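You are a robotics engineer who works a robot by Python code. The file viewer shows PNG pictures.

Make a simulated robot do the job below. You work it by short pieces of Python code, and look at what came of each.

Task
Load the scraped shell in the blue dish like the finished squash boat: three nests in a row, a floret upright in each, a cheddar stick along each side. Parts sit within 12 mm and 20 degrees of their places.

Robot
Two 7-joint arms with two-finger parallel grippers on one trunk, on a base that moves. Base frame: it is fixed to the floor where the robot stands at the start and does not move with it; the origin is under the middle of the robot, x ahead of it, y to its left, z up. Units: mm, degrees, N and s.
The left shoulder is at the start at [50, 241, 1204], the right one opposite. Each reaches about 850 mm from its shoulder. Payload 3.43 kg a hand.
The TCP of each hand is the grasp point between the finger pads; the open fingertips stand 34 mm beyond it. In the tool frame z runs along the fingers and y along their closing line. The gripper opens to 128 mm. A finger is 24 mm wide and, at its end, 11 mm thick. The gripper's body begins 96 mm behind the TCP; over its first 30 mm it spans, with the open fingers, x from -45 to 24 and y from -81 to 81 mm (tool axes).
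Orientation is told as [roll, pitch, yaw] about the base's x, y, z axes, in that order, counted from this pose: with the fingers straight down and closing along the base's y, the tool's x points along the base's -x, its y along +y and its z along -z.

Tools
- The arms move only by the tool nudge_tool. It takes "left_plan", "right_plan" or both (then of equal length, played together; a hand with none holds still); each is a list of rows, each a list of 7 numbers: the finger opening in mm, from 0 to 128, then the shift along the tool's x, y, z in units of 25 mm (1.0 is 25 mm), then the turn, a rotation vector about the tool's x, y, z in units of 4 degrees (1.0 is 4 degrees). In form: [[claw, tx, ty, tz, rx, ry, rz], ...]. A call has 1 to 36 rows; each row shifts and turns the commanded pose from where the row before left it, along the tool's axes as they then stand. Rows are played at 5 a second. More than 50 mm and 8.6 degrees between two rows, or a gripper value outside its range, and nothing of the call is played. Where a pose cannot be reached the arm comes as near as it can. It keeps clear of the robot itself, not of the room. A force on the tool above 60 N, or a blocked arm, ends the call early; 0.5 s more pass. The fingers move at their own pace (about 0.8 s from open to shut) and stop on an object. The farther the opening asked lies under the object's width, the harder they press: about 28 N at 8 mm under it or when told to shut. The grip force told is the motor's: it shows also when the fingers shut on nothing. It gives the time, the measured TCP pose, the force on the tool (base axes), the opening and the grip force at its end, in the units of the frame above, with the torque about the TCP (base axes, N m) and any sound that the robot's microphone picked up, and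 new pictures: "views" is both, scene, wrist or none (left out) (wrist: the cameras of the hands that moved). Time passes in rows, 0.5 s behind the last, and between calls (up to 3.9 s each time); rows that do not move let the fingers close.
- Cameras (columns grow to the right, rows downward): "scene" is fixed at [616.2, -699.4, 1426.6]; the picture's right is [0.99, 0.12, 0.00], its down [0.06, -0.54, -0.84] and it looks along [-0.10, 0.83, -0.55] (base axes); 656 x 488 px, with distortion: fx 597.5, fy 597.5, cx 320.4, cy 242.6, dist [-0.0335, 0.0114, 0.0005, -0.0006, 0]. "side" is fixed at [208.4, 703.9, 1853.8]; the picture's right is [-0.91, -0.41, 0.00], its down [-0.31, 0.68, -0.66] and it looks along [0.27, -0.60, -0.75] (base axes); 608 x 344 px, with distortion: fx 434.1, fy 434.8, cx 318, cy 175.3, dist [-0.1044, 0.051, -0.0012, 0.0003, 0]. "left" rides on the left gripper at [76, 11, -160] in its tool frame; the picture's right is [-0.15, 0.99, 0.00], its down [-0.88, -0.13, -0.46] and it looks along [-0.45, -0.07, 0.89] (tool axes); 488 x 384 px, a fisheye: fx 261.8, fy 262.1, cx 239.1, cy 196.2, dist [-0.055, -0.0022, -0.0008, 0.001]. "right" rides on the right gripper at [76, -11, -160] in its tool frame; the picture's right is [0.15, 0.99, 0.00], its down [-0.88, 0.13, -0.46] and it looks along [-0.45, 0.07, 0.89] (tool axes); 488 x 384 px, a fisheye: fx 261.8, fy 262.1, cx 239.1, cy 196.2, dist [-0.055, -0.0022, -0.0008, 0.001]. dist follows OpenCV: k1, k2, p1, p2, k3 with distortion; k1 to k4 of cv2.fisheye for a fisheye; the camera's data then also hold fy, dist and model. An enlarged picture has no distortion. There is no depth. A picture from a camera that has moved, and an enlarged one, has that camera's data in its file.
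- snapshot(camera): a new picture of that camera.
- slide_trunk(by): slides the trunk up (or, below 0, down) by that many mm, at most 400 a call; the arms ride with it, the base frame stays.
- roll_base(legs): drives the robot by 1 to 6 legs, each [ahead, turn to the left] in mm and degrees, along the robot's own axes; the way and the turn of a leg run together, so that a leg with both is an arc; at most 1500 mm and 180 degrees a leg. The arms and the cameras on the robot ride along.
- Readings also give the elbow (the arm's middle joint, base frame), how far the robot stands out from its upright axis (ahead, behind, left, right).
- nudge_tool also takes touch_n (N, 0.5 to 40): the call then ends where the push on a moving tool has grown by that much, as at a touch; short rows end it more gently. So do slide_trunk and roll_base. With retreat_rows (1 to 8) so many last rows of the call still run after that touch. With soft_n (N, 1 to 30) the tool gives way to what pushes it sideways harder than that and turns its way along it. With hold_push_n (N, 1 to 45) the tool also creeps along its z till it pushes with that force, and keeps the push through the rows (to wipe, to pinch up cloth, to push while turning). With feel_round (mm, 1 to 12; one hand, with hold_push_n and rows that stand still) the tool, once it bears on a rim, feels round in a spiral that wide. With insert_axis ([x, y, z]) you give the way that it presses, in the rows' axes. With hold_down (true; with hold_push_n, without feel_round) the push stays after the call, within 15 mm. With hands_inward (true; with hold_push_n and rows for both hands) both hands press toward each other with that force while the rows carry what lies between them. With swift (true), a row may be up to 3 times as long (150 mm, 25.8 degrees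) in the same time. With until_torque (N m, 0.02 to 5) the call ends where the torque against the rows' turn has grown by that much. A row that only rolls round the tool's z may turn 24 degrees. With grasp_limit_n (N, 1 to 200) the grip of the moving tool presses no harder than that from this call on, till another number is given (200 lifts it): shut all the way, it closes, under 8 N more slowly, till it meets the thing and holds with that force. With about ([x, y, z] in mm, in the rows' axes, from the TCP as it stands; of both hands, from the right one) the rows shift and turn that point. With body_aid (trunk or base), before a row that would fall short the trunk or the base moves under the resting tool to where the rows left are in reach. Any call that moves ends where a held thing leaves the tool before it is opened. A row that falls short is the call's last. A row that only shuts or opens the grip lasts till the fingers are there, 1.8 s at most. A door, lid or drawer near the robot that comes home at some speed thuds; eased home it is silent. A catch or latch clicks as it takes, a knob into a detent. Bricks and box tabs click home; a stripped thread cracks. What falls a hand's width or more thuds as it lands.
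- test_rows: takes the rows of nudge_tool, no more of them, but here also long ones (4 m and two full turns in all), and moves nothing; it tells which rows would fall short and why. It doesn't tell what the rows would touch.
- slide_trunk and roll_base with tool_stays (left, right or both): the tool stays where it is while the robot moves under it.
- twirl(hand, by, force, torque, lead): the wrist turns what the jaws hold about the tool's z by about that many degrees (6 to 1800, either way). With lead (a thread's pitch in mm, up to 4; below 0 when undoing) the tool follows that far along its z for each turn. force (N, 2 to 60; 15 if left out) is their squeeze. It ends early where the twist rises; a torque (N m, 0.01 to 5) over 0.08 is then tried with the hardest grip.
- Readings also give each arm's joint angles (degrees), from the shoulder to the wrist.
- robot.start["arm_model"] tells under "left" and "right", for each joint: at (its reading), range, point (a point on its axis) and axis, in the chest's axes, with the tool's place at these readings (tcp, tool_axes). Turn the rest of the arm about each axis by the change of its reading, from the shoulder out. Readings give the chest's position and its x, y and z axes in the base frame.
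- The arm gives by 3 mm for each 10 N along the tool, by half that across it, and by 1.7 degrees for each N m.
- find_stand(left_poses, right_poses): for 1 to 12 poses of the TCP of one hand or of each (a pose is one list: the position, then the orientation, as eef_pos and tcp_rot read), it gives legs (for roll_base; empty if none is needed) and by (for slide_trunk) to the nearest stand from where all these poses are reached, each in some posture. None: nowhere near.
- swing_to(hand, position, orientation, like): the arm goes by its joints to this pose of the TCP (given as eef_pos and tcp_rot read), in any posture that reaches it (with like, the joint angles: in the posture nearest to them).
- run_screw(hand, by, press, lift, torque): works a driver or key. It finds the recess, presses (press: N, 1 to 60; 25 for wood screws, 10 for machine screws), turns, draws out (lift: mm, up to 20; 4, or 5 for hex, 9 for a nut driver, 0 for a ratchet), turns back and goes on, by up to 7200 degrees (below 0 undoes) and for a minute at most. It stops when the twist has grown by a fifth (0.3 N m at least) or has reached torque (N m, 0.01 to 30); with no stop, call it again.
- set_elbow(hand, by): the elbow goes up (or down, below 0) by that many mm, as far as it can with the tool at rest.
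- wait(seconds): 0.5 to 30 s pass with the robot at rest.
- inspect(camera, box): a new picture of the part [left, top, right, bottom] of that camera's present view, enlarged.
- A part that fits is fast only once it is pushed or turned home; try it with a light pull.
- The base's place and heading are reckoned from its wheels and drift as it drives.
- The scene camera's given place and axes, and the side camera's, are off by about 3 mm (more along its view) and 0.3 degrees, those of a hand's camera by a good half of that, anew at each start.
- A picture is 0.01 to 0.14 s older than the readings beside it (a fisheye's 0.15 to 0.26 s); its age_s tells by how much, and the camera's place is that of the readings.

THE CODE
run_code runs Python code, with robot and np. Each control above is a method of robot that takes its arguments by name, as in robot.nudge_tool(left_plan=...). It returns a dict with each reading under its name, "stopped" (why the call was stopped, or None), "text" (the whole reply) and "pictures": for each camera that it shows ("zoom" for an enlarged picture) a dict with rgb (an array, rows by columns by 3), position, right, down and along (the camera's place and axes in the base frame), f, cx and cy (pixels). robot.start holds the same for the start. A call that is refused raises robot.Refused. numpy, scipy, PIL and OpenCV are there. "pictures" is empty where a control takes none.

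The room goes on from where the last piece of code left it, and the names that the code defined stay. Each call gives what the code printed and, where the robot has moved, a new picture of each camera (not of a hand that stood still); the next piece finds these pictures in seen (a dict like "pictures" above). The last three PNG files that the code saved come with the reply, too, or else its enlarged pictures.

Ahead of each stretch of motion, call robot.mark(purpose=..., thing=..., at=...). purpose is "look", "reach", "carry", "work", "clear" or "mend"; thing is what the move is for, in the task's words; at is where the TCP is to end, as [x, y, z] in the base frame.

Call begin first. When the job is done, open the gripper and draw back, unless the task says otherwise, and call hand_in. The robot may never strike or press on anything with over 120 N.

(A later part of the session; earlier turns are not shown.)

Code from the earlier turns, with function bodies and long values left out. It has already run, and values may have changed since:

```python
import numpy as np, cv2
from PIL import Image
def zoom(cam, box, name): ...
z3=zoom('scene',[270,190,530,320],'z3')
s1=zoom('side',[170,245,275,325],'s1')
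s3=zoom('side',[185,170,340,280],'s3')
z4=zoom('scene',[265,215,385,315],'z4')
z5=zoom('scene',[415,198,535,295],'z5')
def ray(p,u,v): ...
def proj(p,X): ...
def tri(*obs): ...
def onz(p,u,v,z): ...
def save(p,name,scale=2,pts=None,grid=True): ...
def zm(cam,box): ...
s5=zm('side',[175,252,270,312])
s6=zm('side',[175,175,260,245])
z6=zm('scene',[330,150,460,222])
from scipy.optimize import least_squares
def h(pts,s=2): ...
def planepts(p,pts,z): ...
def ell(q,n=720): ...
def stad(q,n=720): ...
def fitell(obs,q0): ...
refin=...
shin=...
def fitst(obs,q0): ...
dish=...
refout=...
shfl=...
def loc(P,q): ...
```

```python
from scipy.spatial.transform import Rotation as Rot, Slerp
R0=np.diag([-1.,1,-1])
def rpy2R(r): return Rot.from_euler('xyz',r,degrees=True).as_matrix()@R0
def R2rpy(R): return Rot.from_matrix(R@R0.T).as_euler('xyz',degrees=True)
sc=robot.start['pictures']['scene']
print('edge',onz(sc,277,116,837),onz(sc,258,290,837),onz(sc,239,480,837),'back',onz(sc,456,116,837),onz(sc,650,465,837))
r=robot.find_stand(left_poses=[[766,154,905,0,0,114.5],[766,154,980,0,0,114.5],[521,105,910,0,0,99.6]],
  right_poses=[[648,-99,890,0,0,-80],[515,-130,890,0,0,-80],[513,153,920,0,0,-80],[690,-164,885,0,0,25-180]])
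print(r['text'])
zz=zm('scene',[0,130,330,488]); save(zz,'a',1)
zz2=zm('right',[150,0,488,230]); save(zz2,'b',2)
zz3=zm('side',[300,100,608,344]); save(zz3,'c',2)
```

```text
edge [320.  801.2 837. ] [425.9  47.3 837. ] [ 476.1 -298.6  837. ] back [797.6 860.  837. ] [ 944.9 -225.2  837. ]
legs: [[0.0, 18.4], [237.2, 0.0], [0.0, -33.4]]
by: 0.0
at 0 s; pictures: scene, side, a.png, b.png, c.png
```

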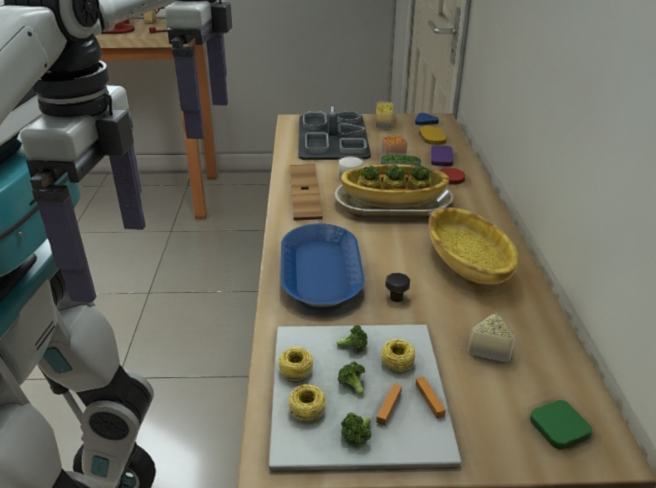

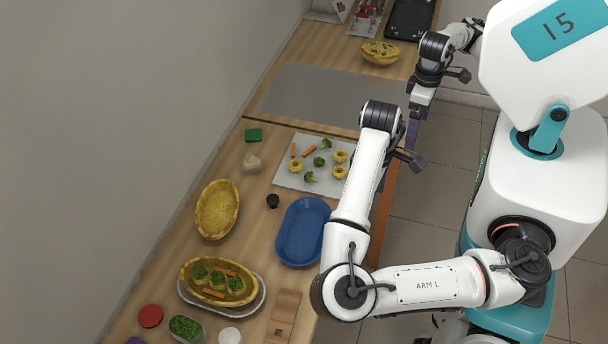

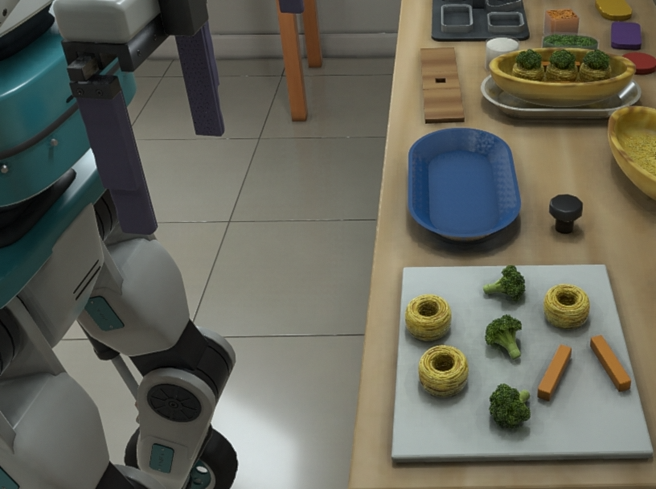

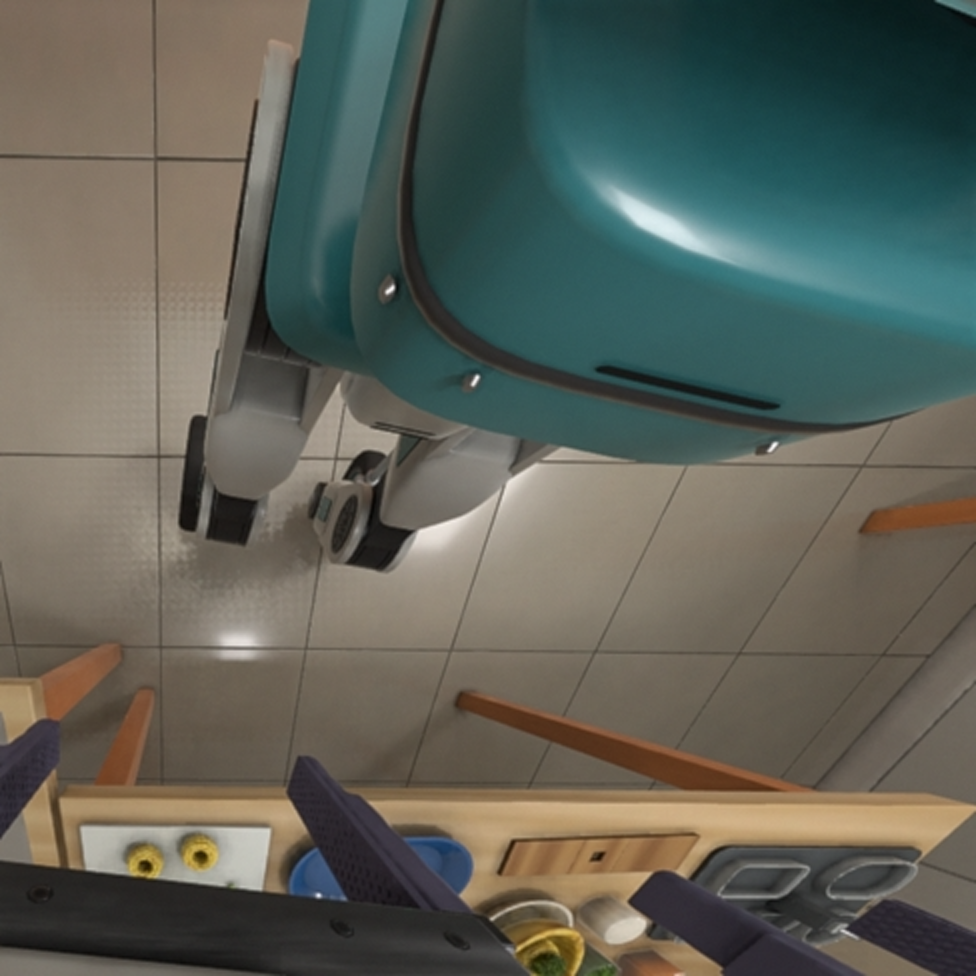

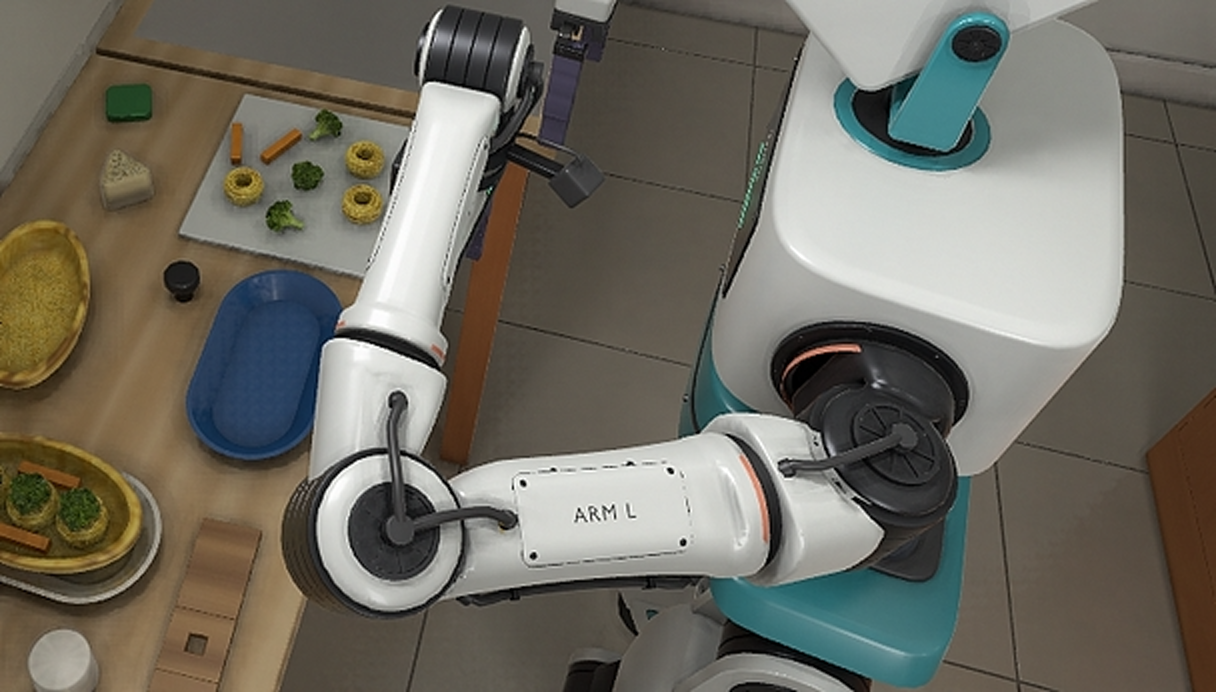

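```python
zA=zm('scene',[325,318,435,400]); save(zA,'a',2)
zB=zm('scene',[300,378,410,460]); save(zB,'b',2)
sA=zm('side',[280,132,356,189]); save(sA,'c',2)
```

```text
at 0 s; pictures: a.png, b.png, c.png
```

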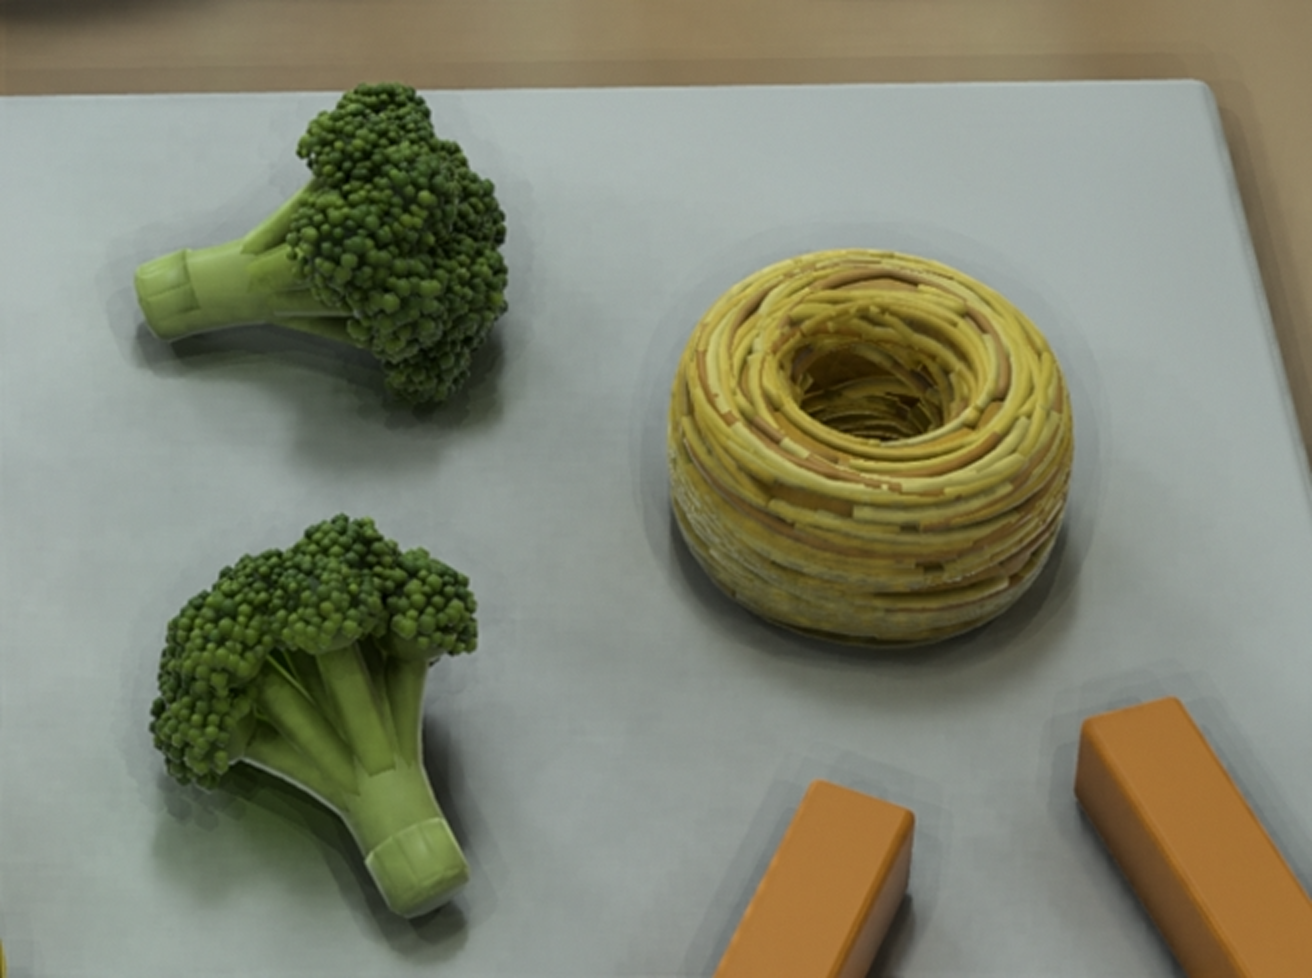

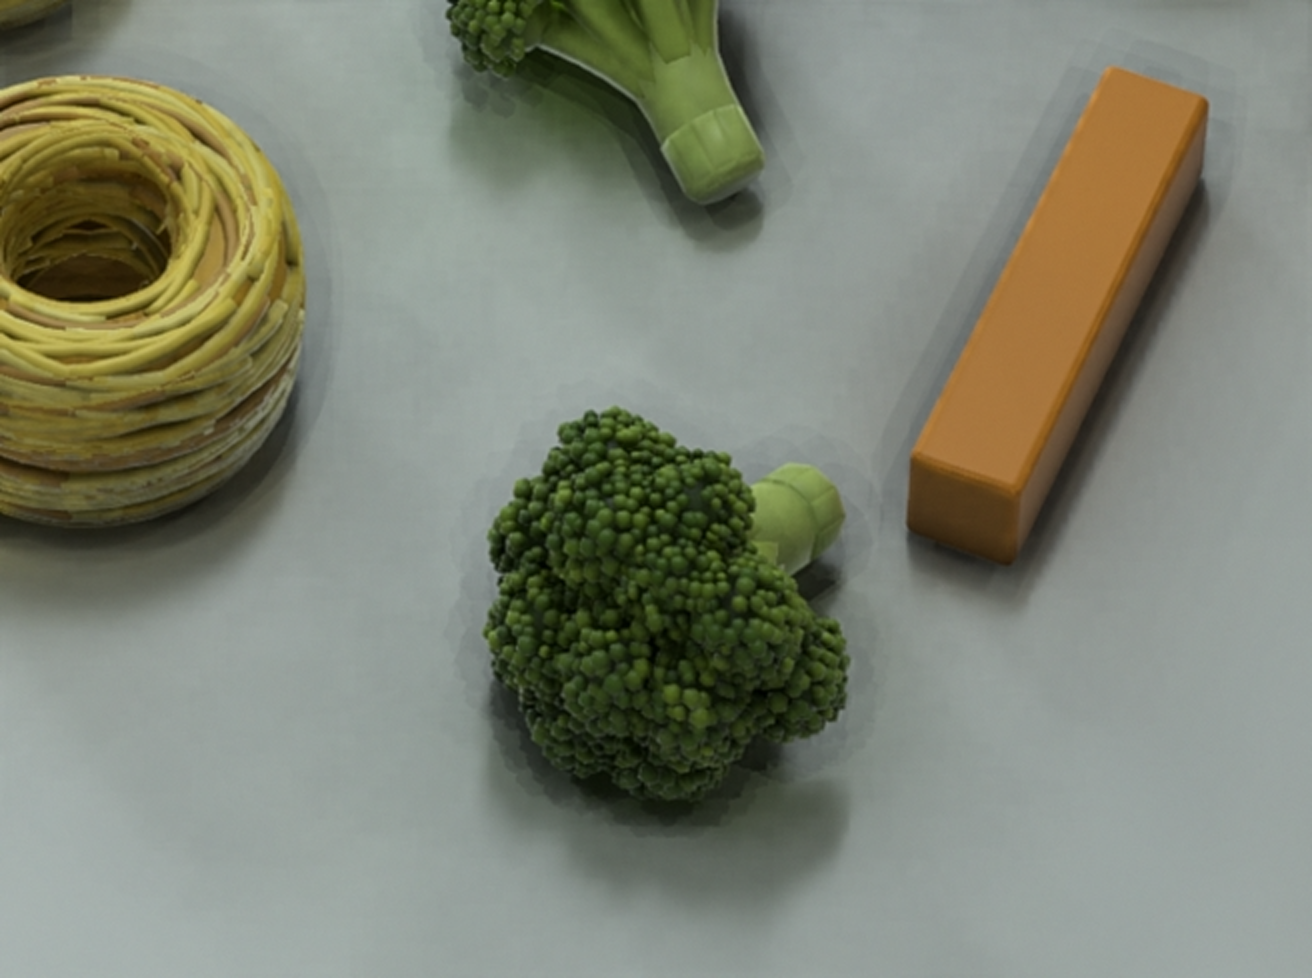

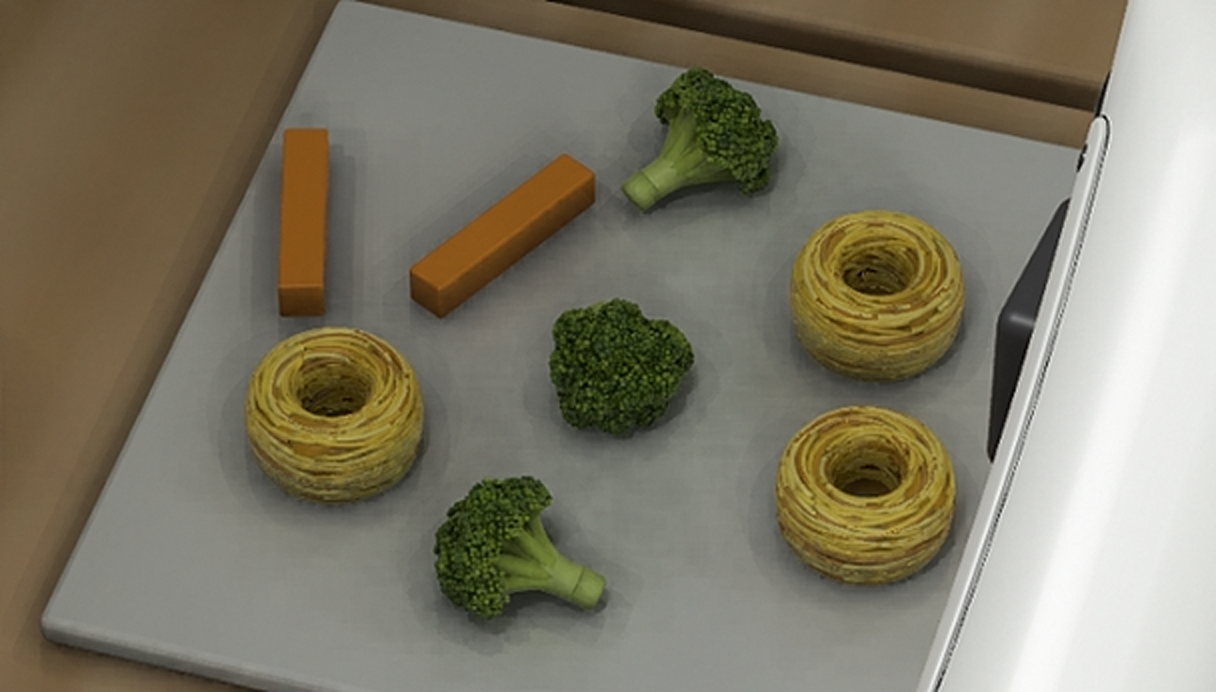

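```python
def T2(p,u,v): return (p,)+h([(u,v)])[0]
print('f1 stem',tri(T2(zA,146,303),T2(sA,598,592)),'head',tri(T2(zA,405,245),T2(sA,492,546)),'top',tri(T2(zA,490,225),T2(sA,445,527)))
print('f3 stem',tri(T2(zB,815,497),T2(sA,634,195)),'head',tri(T2(zB,664,604),T2(sA,718,128)))
print('f2 head',tri(T2(zA,305,630),T2(sA,618,366)),'stem',onz(*T2(zA,432,885),852))
print('nestA',tri(T2(zA,871,447),T2(sA,335,414)))
print('stick1',tri(T2(zB,1109,67),T2(sA,440,290)),tri(T2(zB,1208,98),T2(sA,411,268)),tri(T2(zB,912,455),T2(sA,595,172)),tri(T2(zB,1018,490),T2(sA,567,154)),tri(T2(zB,1015,563),T2(sA,567,180)))
print(tri(T2(zB,908,528),T2(sA,594,197)))
o=zA['position']; d=(np.array([648,-99,860])-o)@zA['along']; print('nest dia',(1074-669)/2/zA['f']*d,'hole',(945-797)/2/zA['f']*d)
d=(np.array([600,-233,863])-o)@zA['along']; print('head dia',(848-487)/2/zB['f']*d,(800-408)/2/zB['f']*d,'stem',100/2/zB['f']*d)

AM=robot.start['arm_model']
def fk(hand,q):
    m=AM[hand]; R=np.eye(3); t=np.zeros(3); pts=[]
    for i in range(7):
        p=np.array(m['point'][i]); a=np.array(m['axis'][i]); a=a/np.linalg.norm(a)
        pts.append(R@p+t)
        Ri=Rot.from_rotvec(a*np.radians(q[i]-m['at'][i])).as_matrix()
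        t=t+R@(p-Ri@p); R=R@Ri
    return R@np.array(m['tcp'])+t, R@np.array(m['tool_axes']).T, pts
def ik(hand,P,R,chest,q0):
    m=AM[hand]; lo,hi=np.array(m['range']).T
    def res(q):
        p,Rr,_=fk(hand,q)
        return np.r_[p+chest-P, 300*Rot.from_matrix(Rr@R.T).as_rotvec(), 0.01*(q-q0)]
    s=least_squares(res,np.clip(q0,lo+3.1,hi-3.1),bounds=(lo+3,hi-3))
    return s.x, np.linalg.norm(s.fun[:6])
def tool(yaw,lean=0,az=0):
    # vertical tool with this yaw, then its back end leaned by `lean` toward azimuth az
    ax=np.array([-np.sin(np.radians(az)),np.cos(np.radians(az)),0])
    return Rot.from_rotvec(ax*np.radians(lean)).as_matrix()@rpy2R([0,0,yaw])
ch=np.array([170,1,1203.])
np.set_printoptions(suppress=True,precision=1,linewidth=150)
for nm,hand,P,R in [('shell','left',[766,154,905],tool(114.5)),('dish','left',[521,105,910],tool(99.6)),
  ('nestA','right',[648,-99,888],tool(-80)),('nestB','right',[515,-130,888],tool(-80)),('pl','right',[513,153,920],tool(-80)),
  ('f1','right',[605,-74,880],tool(-173,35,7)),('f2','right',[583,-133,880],tool(-60,35,120)),('f3','right',[594,-243,880],tool(-121,35,-121)),
  ('plf','right',[532,45,930],tool(-80,35,-80)),('plf2','right',[511,165,930],tool(-80,35,100)),('st2','right',[690,-164,885],tool(-155)),('st1','right',[640,-181,885],tool(-20)),('pls','right',[551,110,935],tool(9.6)),('pls','right',[551,110,935],tool(-170.4))]:
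    q0=np.array(AM[hand]['at']); q0[6]=0
    q,e=ik(hand,np.array(P,float),R,ch,q0); print(nm,q,round(e,1), fk(hand,q)[2][3]+ch)
```

```text
f1 stem (array([565.4, -79. , 852.2]), [0.4, 0.4]) head (array([594.1, -75.2, 860.7]), [1.7, 1.7]) top (array([605.1, -73.7, 863.9]), [0.5, 0.5])
f3 stem (array([ 615.1, -209.9,  853.3]), [1.3, 1.3]) head (array([ 600.9, -233.3,  863.2]), [1.4, 1.4])
f2 head (array([ 588.4, -141.7,  864.1]), [0.7, 0.7]) stem [ 604.8 -165.3  852. ]
nestA (array([ 649.7, -100.7,  859.2]), [0.8, 0.8])
stick1 (array([ 644.3, -152. ,  858.7]), [0.7, 0.7]) (array([ 654.7, -155.8,  859.2]), [0.9, 0.9]) (array([ 625.2, -208.2,  859.2]), [0.8, 0.8]) (array([ 635.5, -211.5,  859.1]), [1.3, 1.3]) (array([ 635.8, -212. ,  848.7]), [1.3, 1.3])
(array([ 625.5, -208.8,  849. ]), [0.5, 0.5])
nest dia 46.10602034587995 hole 16.848619780716625
head dia 35.68029414132252 38.74425291800119 stem 9.883737989286017
shell [ 83.5  18.6 -89.9  56.4 -94.1  84.9 -27.5] 0.0 [ 518.3  322.2 1168.9]
dish [  78.8   34.9  -89.5  120.9 -100.9   89.7    5.7] 0.0 [ 480.8  402.9 1151.5]
nestA [  76.5   26.3  -85.9   90.6 -102.1   88.2  -36. ] 0.0 [ 499.1 -359.8 1137.4]
nestB [  71.2   40.2  -85.9  123.4 -106.4   91.1  -17.5] 0.0 [ 456.9 -424.9 1124. ]
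pl [ 80.5 -13.6 -89.7  80.2 -99.5  90.9  -6.3] 0.0 [ 512.6 -147.6 1154.3]
f1 [ 73.8   6.7 -85.1  52.1 -82.2 109.6  41.1] 0.0 [ 518.3 -256.3 1117.8]
f2 [  83.1   15.3 -107.4  107.5 -117.1  105.8  -24.9] 0.0 [ 521.2 -303.4 1160.4]
f3 [ 58.4  76.9 -80.5 117.3 -91.9  41.6 -25. ] 0.0 [ 298.  -537.6 1158.8]
plf [ 62.7  29.  -74.3 111.4 -97.8  67.6 -24.4] 0.0 [ 471.7 -373.6 1079.2]
plf2 [  81.1  -20.   -93.    75.5 -101.8  112.    -5.3] 93.8 [ 501.  -115.3 1158.1]
st2 [  74.2   31.3  -81.1   83.1 -103.4   88.9   25.9] 0.0 [ 485.7 -384.2 1131.2]
st1 [  76.6   39.9  -86.9   97.6 -100.9   85.9 -102.2] 0.0 [ 464.1 -423.6 1145.9]
pls [  83.7   -5.7  -89.2   83.2  -96.3   90.6 -100.8] 0.0 [ 524.7 -189.5 1169.8]
pls [  78.7   -6.   -83.9   83.2 -102.1   95.8   78.3] 0.0 [ 520.7 -187.9 1144.9]
at 0 s; pictures: none, as the robot has not moved
```

```python
zl=zm('left',[0,0,300,200]); save(zl,'a',2)
zs=zm('scene',[0,130,130,300]); save(zs,'b',1)
L0=robot.start['pictures']['left']; Rr0=robot.start['pictures']['right']
print('knee R',tri((L0,150,52),(Rr0,268,40)),'knee L',tri((L0,228,36),(Rr0,350,62)))
```

```text
knee R (array([ 125. , -127.1,  419.1]), [4.8, 4.8]) knee L (array([133.5, 137.4, 450.8]), [5.5, 5.5])
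at 0 s; pictures: a.png, b.png
```

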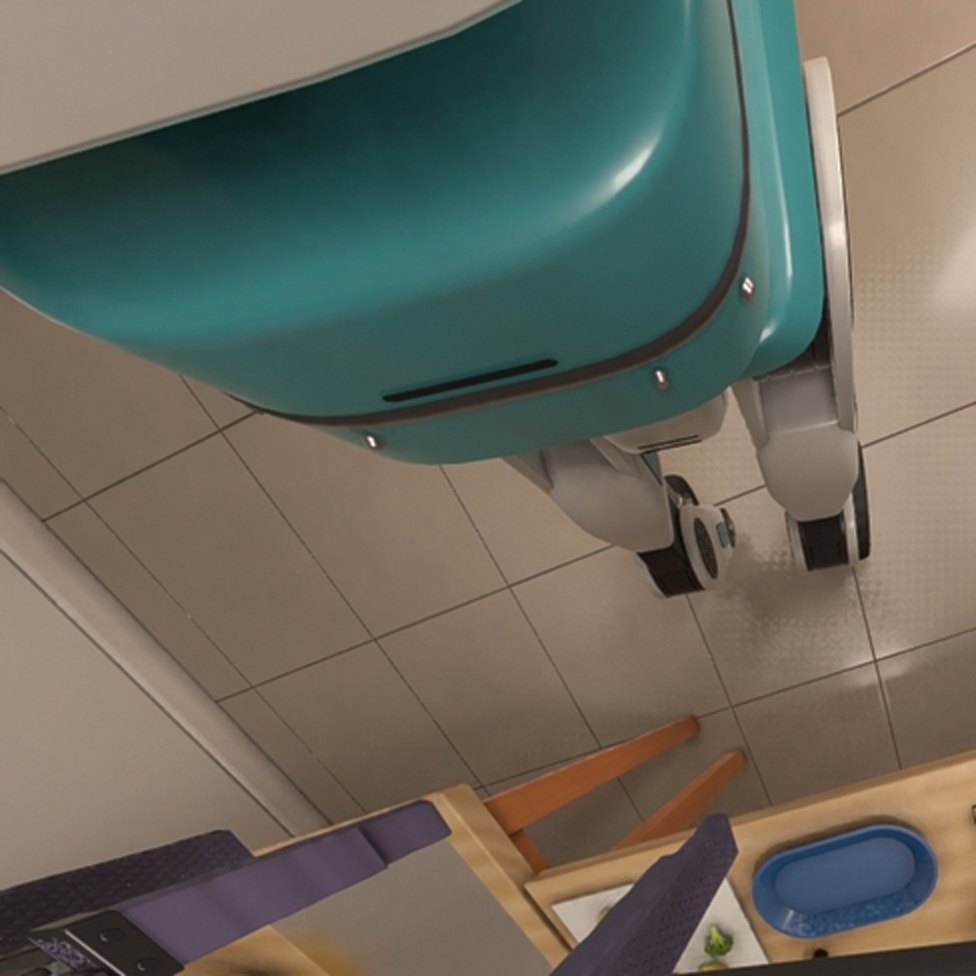

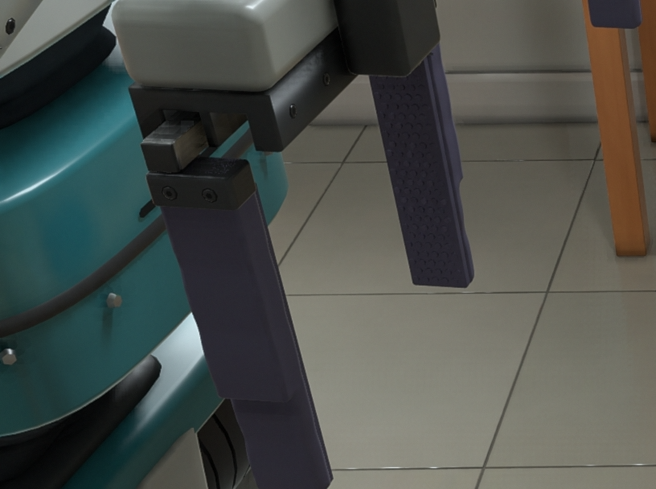

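```python
print('screw',tri(T2(zl,372,441),T2(zz2,471,381)),tri(T2(zl,660,377),T2(zz2,768,447)))
zf=zm('scene',[40,160,170,320]); 
st=robot.start
def fingerpts(P,R,w,tip=34):
    pts=[]
    for s in (1,-1):
        for x in (-12,12):
            for y in (w/2,w/2+11):
                pts.append(np.array(P)+R@np.array([x,s*y,tip]))
    return np.array(pts)
def save(p,name,scale=2,pts=None,r=1):
    im=cv2.resize(p['rgb'],None,fx=scale,fy=scale,interpolation=cv2.INTER_CUBIC).copy()
    if pts is not None:
        for X,col in pts:
            for u,v in proj(p,X):
                if abs(u)<5000 and abs(v)<5000: cv2.circle(im,(int(round((u+.5)*scale-.5)),int(round((v+.5)*scale-.5))),r,col,-1)
    Image.fromarray(im).save(name+'.png')
FR=fingerpts(st['right_eef_pos'],rpy2R(st['right_tcp_rot']),128); FL=fingerpts(st['left_eef_pos'],rpy2R(st['left_tcp_rot']),128)
save(zf,'a',2,[(FR,(255,0,0))],2)
zl2=zm('left',[120,100,380,260]); save(zl2,'b',2,[(FL,(255,0,0))],2)
zr2=zm('right',[110,100,370,260]); save(zr2,'c',2,[(FR,(255,0,0))],2)
```

```text
screw (array([ 136.7,  -77.8, 1001.4]), [2.2, 2.2]) (array([ 136.7,   78.3, 1001.4]), [1.8, 1.8])
at 0 s; pictures: a.png, b.png, c.png
```

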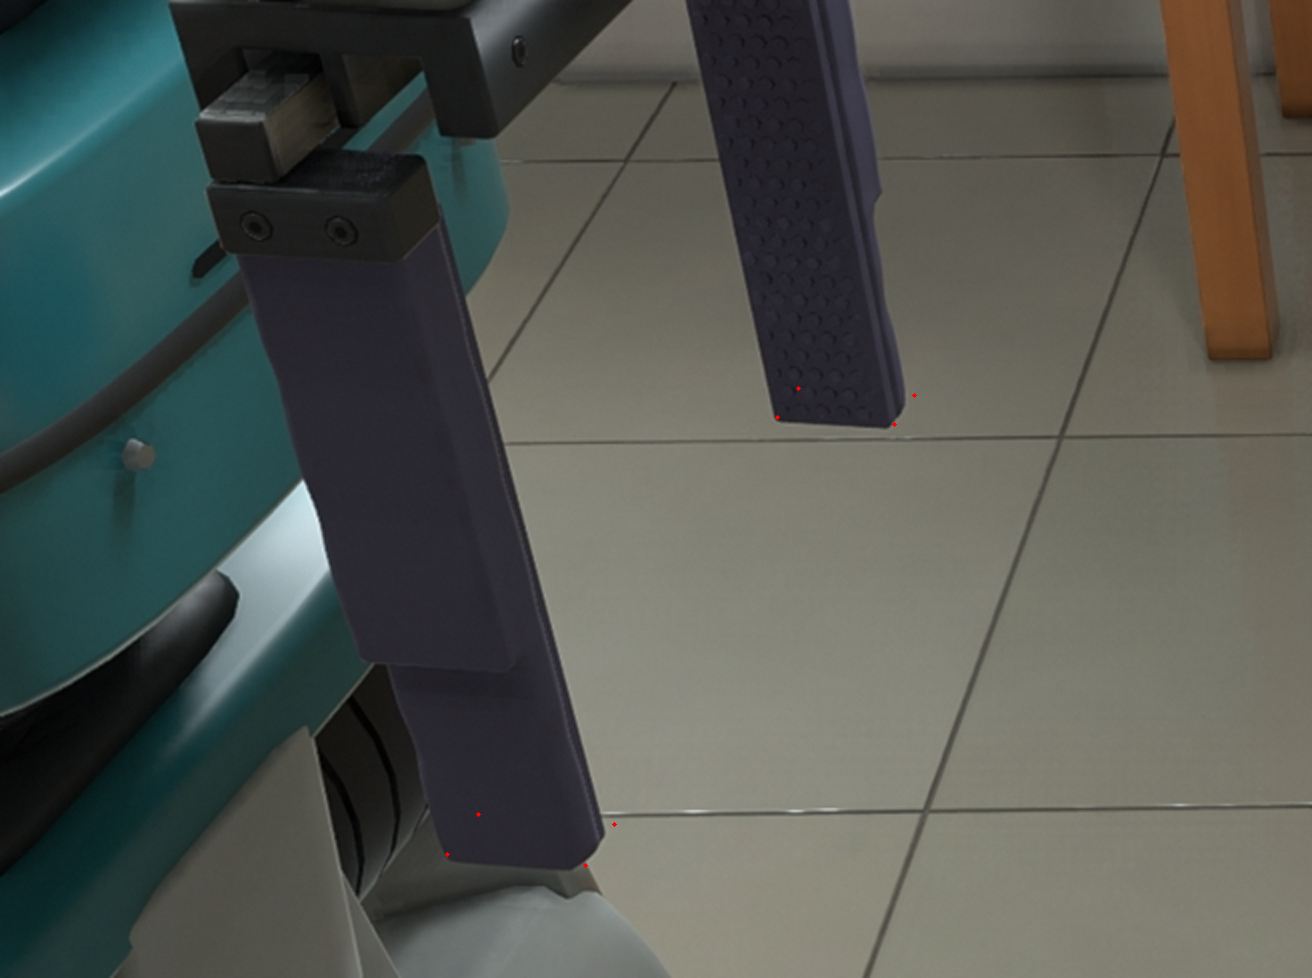

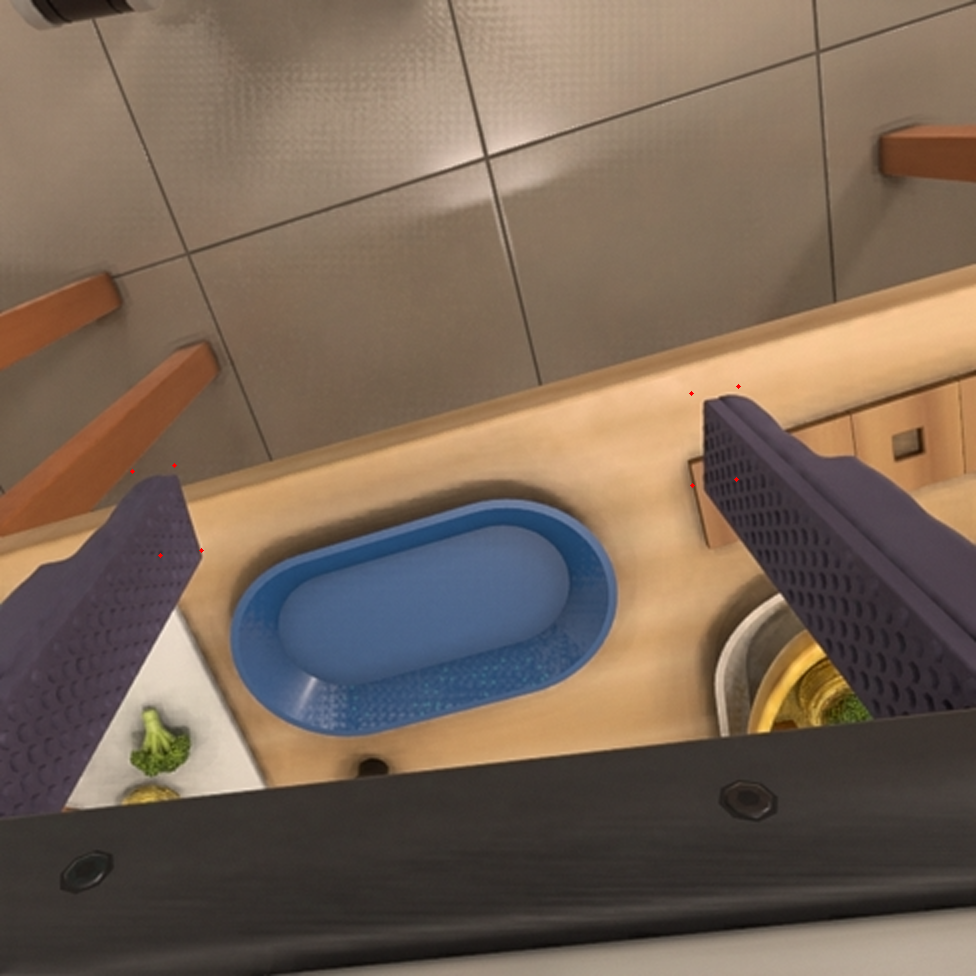

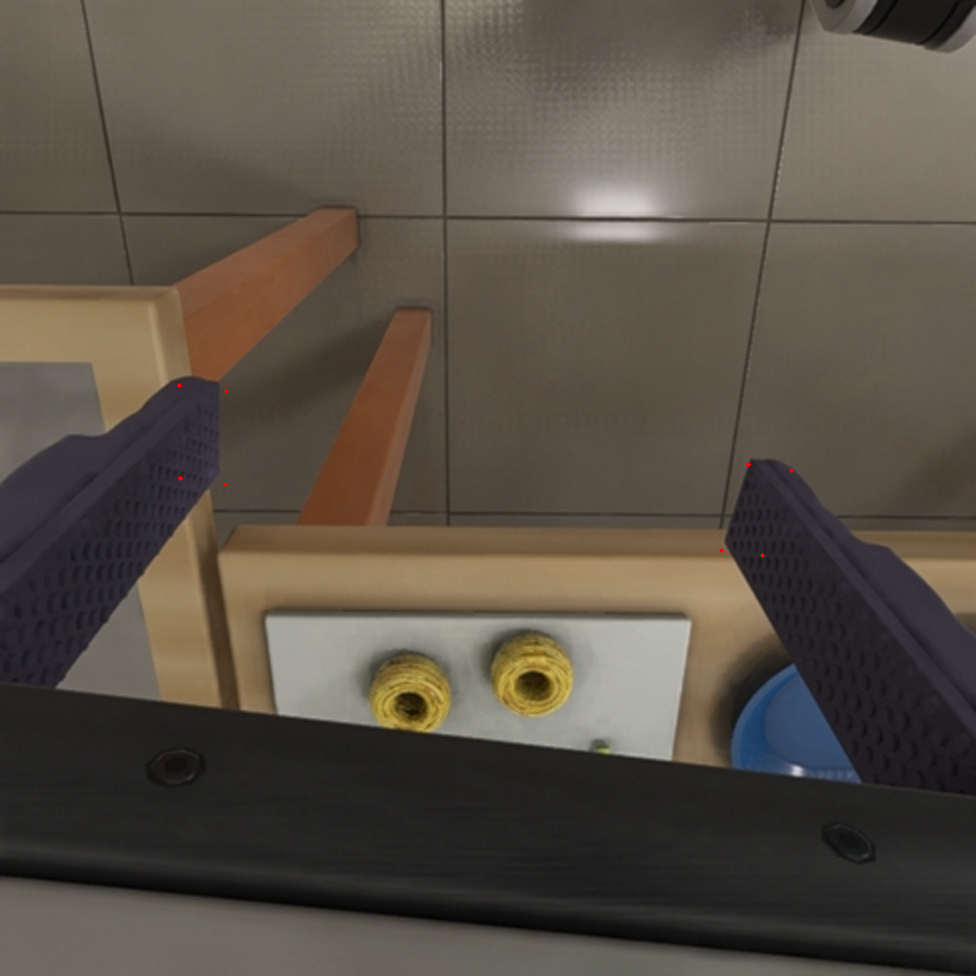

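```python
robot.mark(purpose='reach',thing='scraped shell',at=[766,154,905])
last=robot.roll_base(legs=[[195,8]])
print(last['text'])
```

```text
clock: 1.9
left_eef_pos: [514.4, 205.8, 1121.1]
left_tcp_rot: [-0.1, 0.0, 8.5]
left_wrist_force: [0.8, 0.3, -0.2]
left_moment: [-0.03, 0.0, 0.04]
left_gripper_width: 127.9
left_grip_force: 0.1
left_joint angles: [100.6, 39.2, -70.9, 118.6, -69.6, 108.0, -95.9]
left_elbow: [427.1, 474.4, 1258.0]
right_eef_pos: [540.5, -122.1, 1083.6]
right_tcp_rot: [-0.1, -0.1, 8.3]
right_wrist_force: [-0.2, -0.5, 0.2]
right_moment: [-0.01, 0.04, 0.0]
right_gripper_width: 127.9
right_grip_force: 0.0
right_joint angles: [90.5, 48.9, -64.8, 128.5, -73.1, 109.5, -97.4]
right_elbow: [524.6, -403.3, 1214.5]
trunk travel left (down, up): [-375.0, 26.0]
robot x, y, heading: [195.6, 16.2, 8.2]
stands out: [390.0, 280.0, 489.0, 530.0]
chest position: [194.6, 14.1, 1203.0]
chest axes: [[0.9892, 0.1463, -0.0005], [-0.1463, 0.9892, -0.0001], [0.0005, 0.0002, 1.0]]
at 2 s; pictures: scene, right, left, side
```

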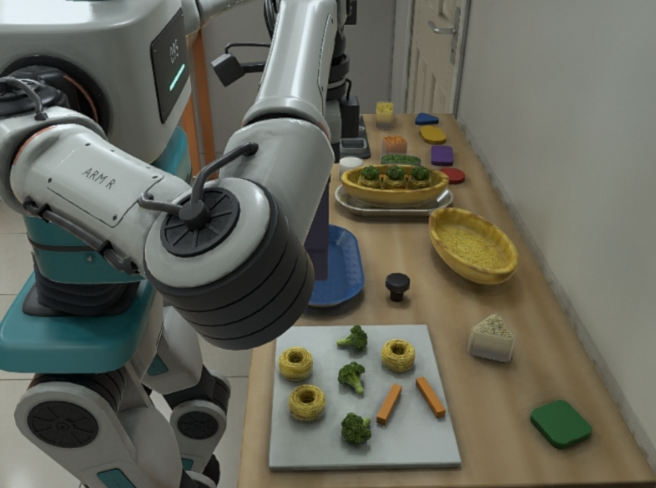

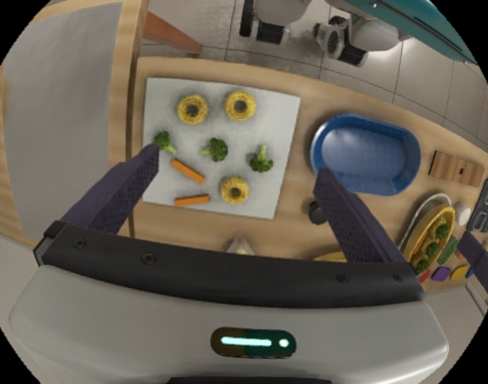

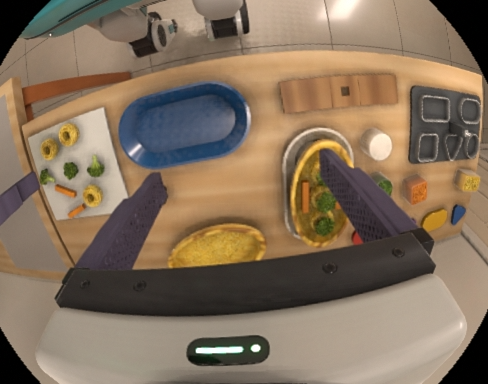

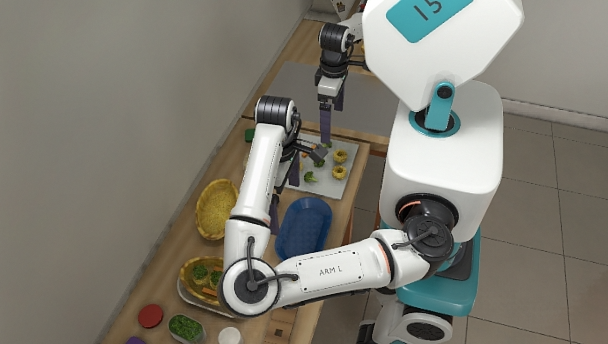

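```python
zl=zm('left',[100,60,360,280]); zr=zm('right',[130,60,330,230])
def circ(c,r,n=40): return ell([c[0],c[1],c[2],r,r,0],n)
nests={'A':np.array([649.5,-100.3,873.]),'B':np.array([515.3,-130.5,873]),'C':np.array([539.3,-196.8,873])}
save(zl,'a',2,[(stad(dish[0],80),(255,0,0)),(ell(shin[0],80),(255,0,0)),(ell(refin[0],80),(255,0,0))])
save(zr,'b',2,[(circ(c,9),(255,0,0)) for c in nests.values()]+[(circ(c-[0,0,12],23),(255,0,0)) for c in nests.values()]+[(np.array([[644.3,-152,859],[654.7,-155.8,859],[625.2,-208.2,859],[635.5,-211.5,859],[565.4,-79,852.2],[615.1,-209.9,853.3],[604.8,-165.3,852]]),(0,0,255))],2)

def pose(hand,r=None):
    r=r or last
    return np.array(r[hand+'_eef_pos'],float), rpy2R(r[hand+'_tcp_rot'])
def rows_from(P0,R0_,Ps,Rs,gs):
    rows=[]; P,R=P0,R0_
    for p,r,g in zip(Ps,Rs,gs):
        t=R.T@(p-P)/25; rv=np.degrees(Rot.from_matrix(R.T@r).as_rotvec())/4
        rows.append([float(g)]+[float(x) for x in t]+[float(x) for x in rv]); P,R=p,r
    return rows
from scipy.interpolate import PchipInterpolator
def flow(P0,R0_,way,g0,g1,vmax=42,wmax=7.8,n=None,blend=25,rspan=(0,1),gspan=(0,0.7),ease=True):
    # way: list of (P,R); corners are rounded, speed eased at both ends
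    Ps=[P0]+[np.array(w[0],float) for w in way]; Rs=[R0_]+[w[1] for w in way]
    cost=[max(np.linalg.norm(Ps[i+1]-Ps[i])/vmax, np.degrees(Rot.from_matrix(Rs[i].T@Rs[i+1]).magnitude())/wmax,1e-3) for i in range(len(way))]
    S=np.r_[0,np.cumsum(cost)]; N=600; s=np.linspace(0,S[-1],N)
    Pd=np.stack([np.interp(s,S,np.array(Ps)[:,k]) for k in range(3)],1)
    Q=Slerp(S,Rot.from_matrix(np.array(Rs)))(s).as_quat()
    for i in range(1,N):
        if Q[i]@Q[i-1]<0: Q[i]*=-1
    k=int(min(N/3,blend/vmax/S[-1]*N))
    if k>1 and len(way)>1:
        def sm(A):
            pad=np.r_[2*A[0]-A[k:0:-1],A,2*A[-1]-A[-2:-k-2:-1]]
            ker=np.ones(2*k+1)/(2*k+1)
            return np.stack([np.convolve(pad[:,j],ker,'valid') for j in range(A.shape[1])],1)
        Pd=sm(Pd); Q=sm(Q)
    n=n or int(np.ceil(S[-1]+(1.3 if ease else 0)))
    w=np.ones(n)
    if ease and n>=4: w[0]=.55; w[-1]=.35; w[-2]=.8
    elif ease and n>=2: w[-1]=.55
    u=np.cumsum(w)/w.sum(); idx=np.round(u*(N-1)).astype(int)
    gs=g0+(g1-g0)*np.clip((u-gspan[0])/(gspan[1]-gspan[0]),0,1)
    PP=[Pd[i] for i in idx]; RR=[Rot.from_quat(Q[i]).as_matrix() for i in idx]
    return rows_from(P0,R0_,PP,RR,gs),PP,RR
P,R=pose('left')
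rows,PP,RR=flow(P,R,[([760,153,1020],tool(108)),([766,154,975],tool(115))],128,128)
print(len(rows),np.abs(np.array(rows)).max(0))
print(robot.test_rows(left_plan=rows+[[128,0,0,1.4,0,0,0]]*2)['text'])
```

```text
16 [128.    0.7   0.7   1.1   0.    0.    1.8]
every row is in reach
at 2 s; pictures: scene, side, a.png, b.png
```

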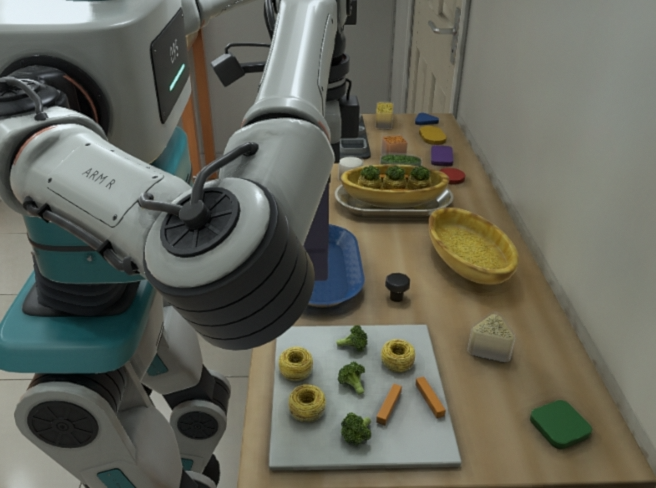

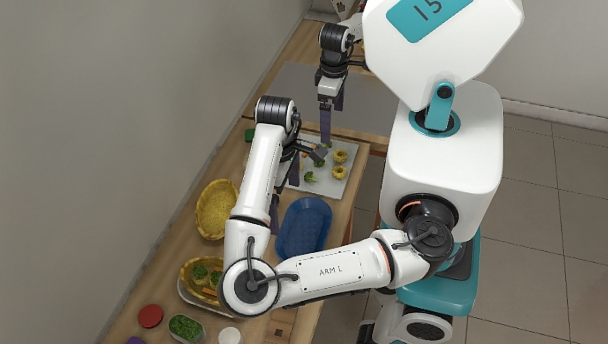

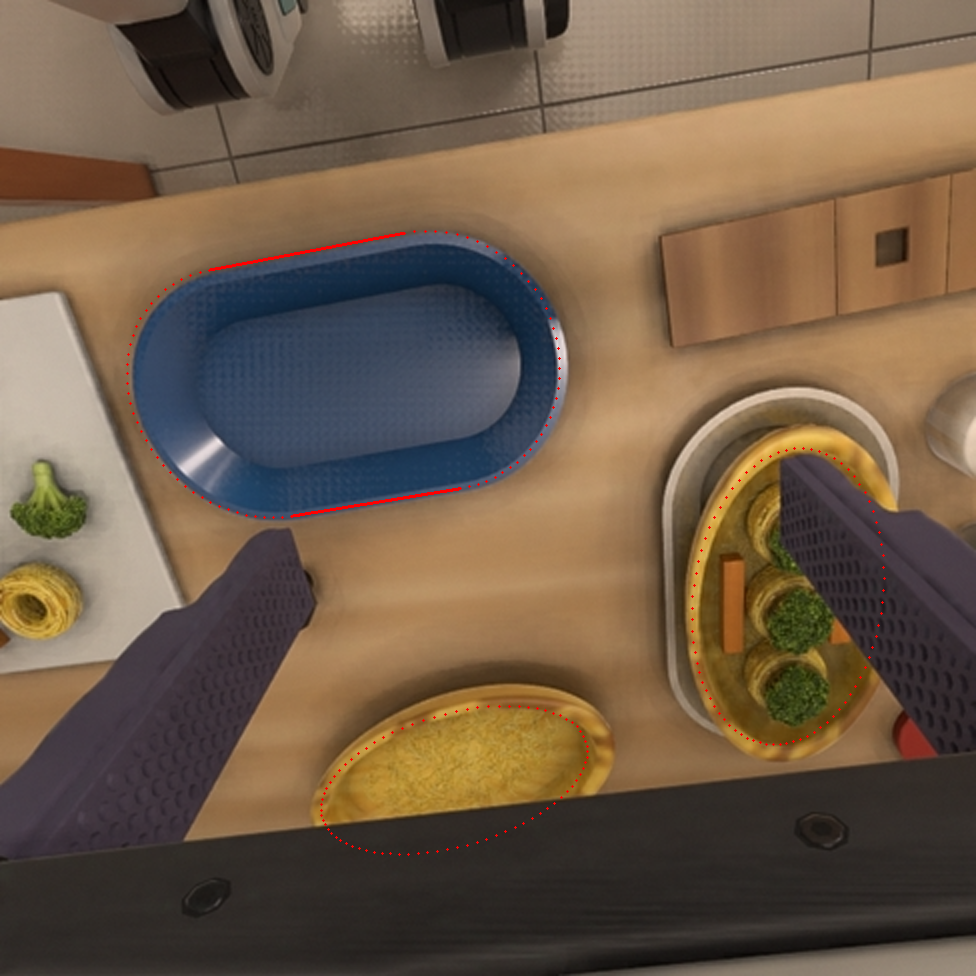

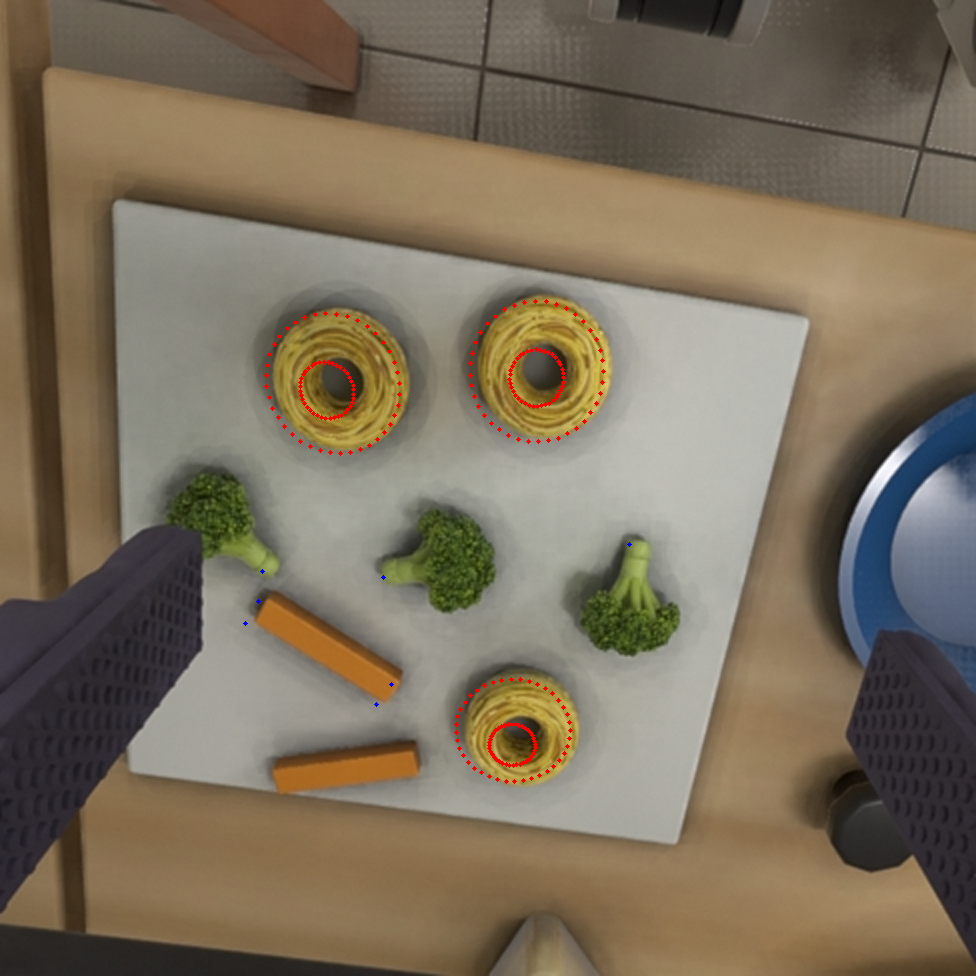

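```python
zlA,zrA=zl,zr
def show(r,hand):
    print('stopped',r['stopped'],'| t',r['clock'],'| pos',r[hand+'_eef_pos'],'rot',r[hand+'_tcp_rot'],'F',r[hand+'_wrist_force'],'M',r[hand+'_moment'],'w',r[hand+'_gripper_width'],'g',r[hand+'_grip_force'],'q',r[hand+'_joint angles'])
    for l in r['text'].split('\n'):
        if not l.startswith(('left_','right_','clock','trunk','robot x','stands','chest')): print('  >',l)
P,R=pose('left')
rows,PP,RR=flow(P,R,[([755,159,1015],tool(108)),([766,157,965],tool(115))],128,128)
robot.mark(purpose='reach',thing='scraped shell',at=[766,157,905])
last=robot.nudge_tool(left_plan=rows); show(last,'left')
zl=zm('left',[90,30,400,290]); save(zl,'a',2,[(ell(shin[0],80),(255,0,0))])
```

```text
stopped None | t 5.4 | pos [766.2, 157.3, 962.5] rot [0.1, -0.4, 115.0] F [0.0, -0.8, -0.4] M [0.0, 0.0, -0.01] w 127.9 g 0.1 q [92.4, 6.0, -96.6, 51.2, -84.4, 86.9, -28.5]
  > left joints allow a turn about the tool's z of: [140.0, -200.0]
at 5 s; pictures: scene, left, side, a.png
```

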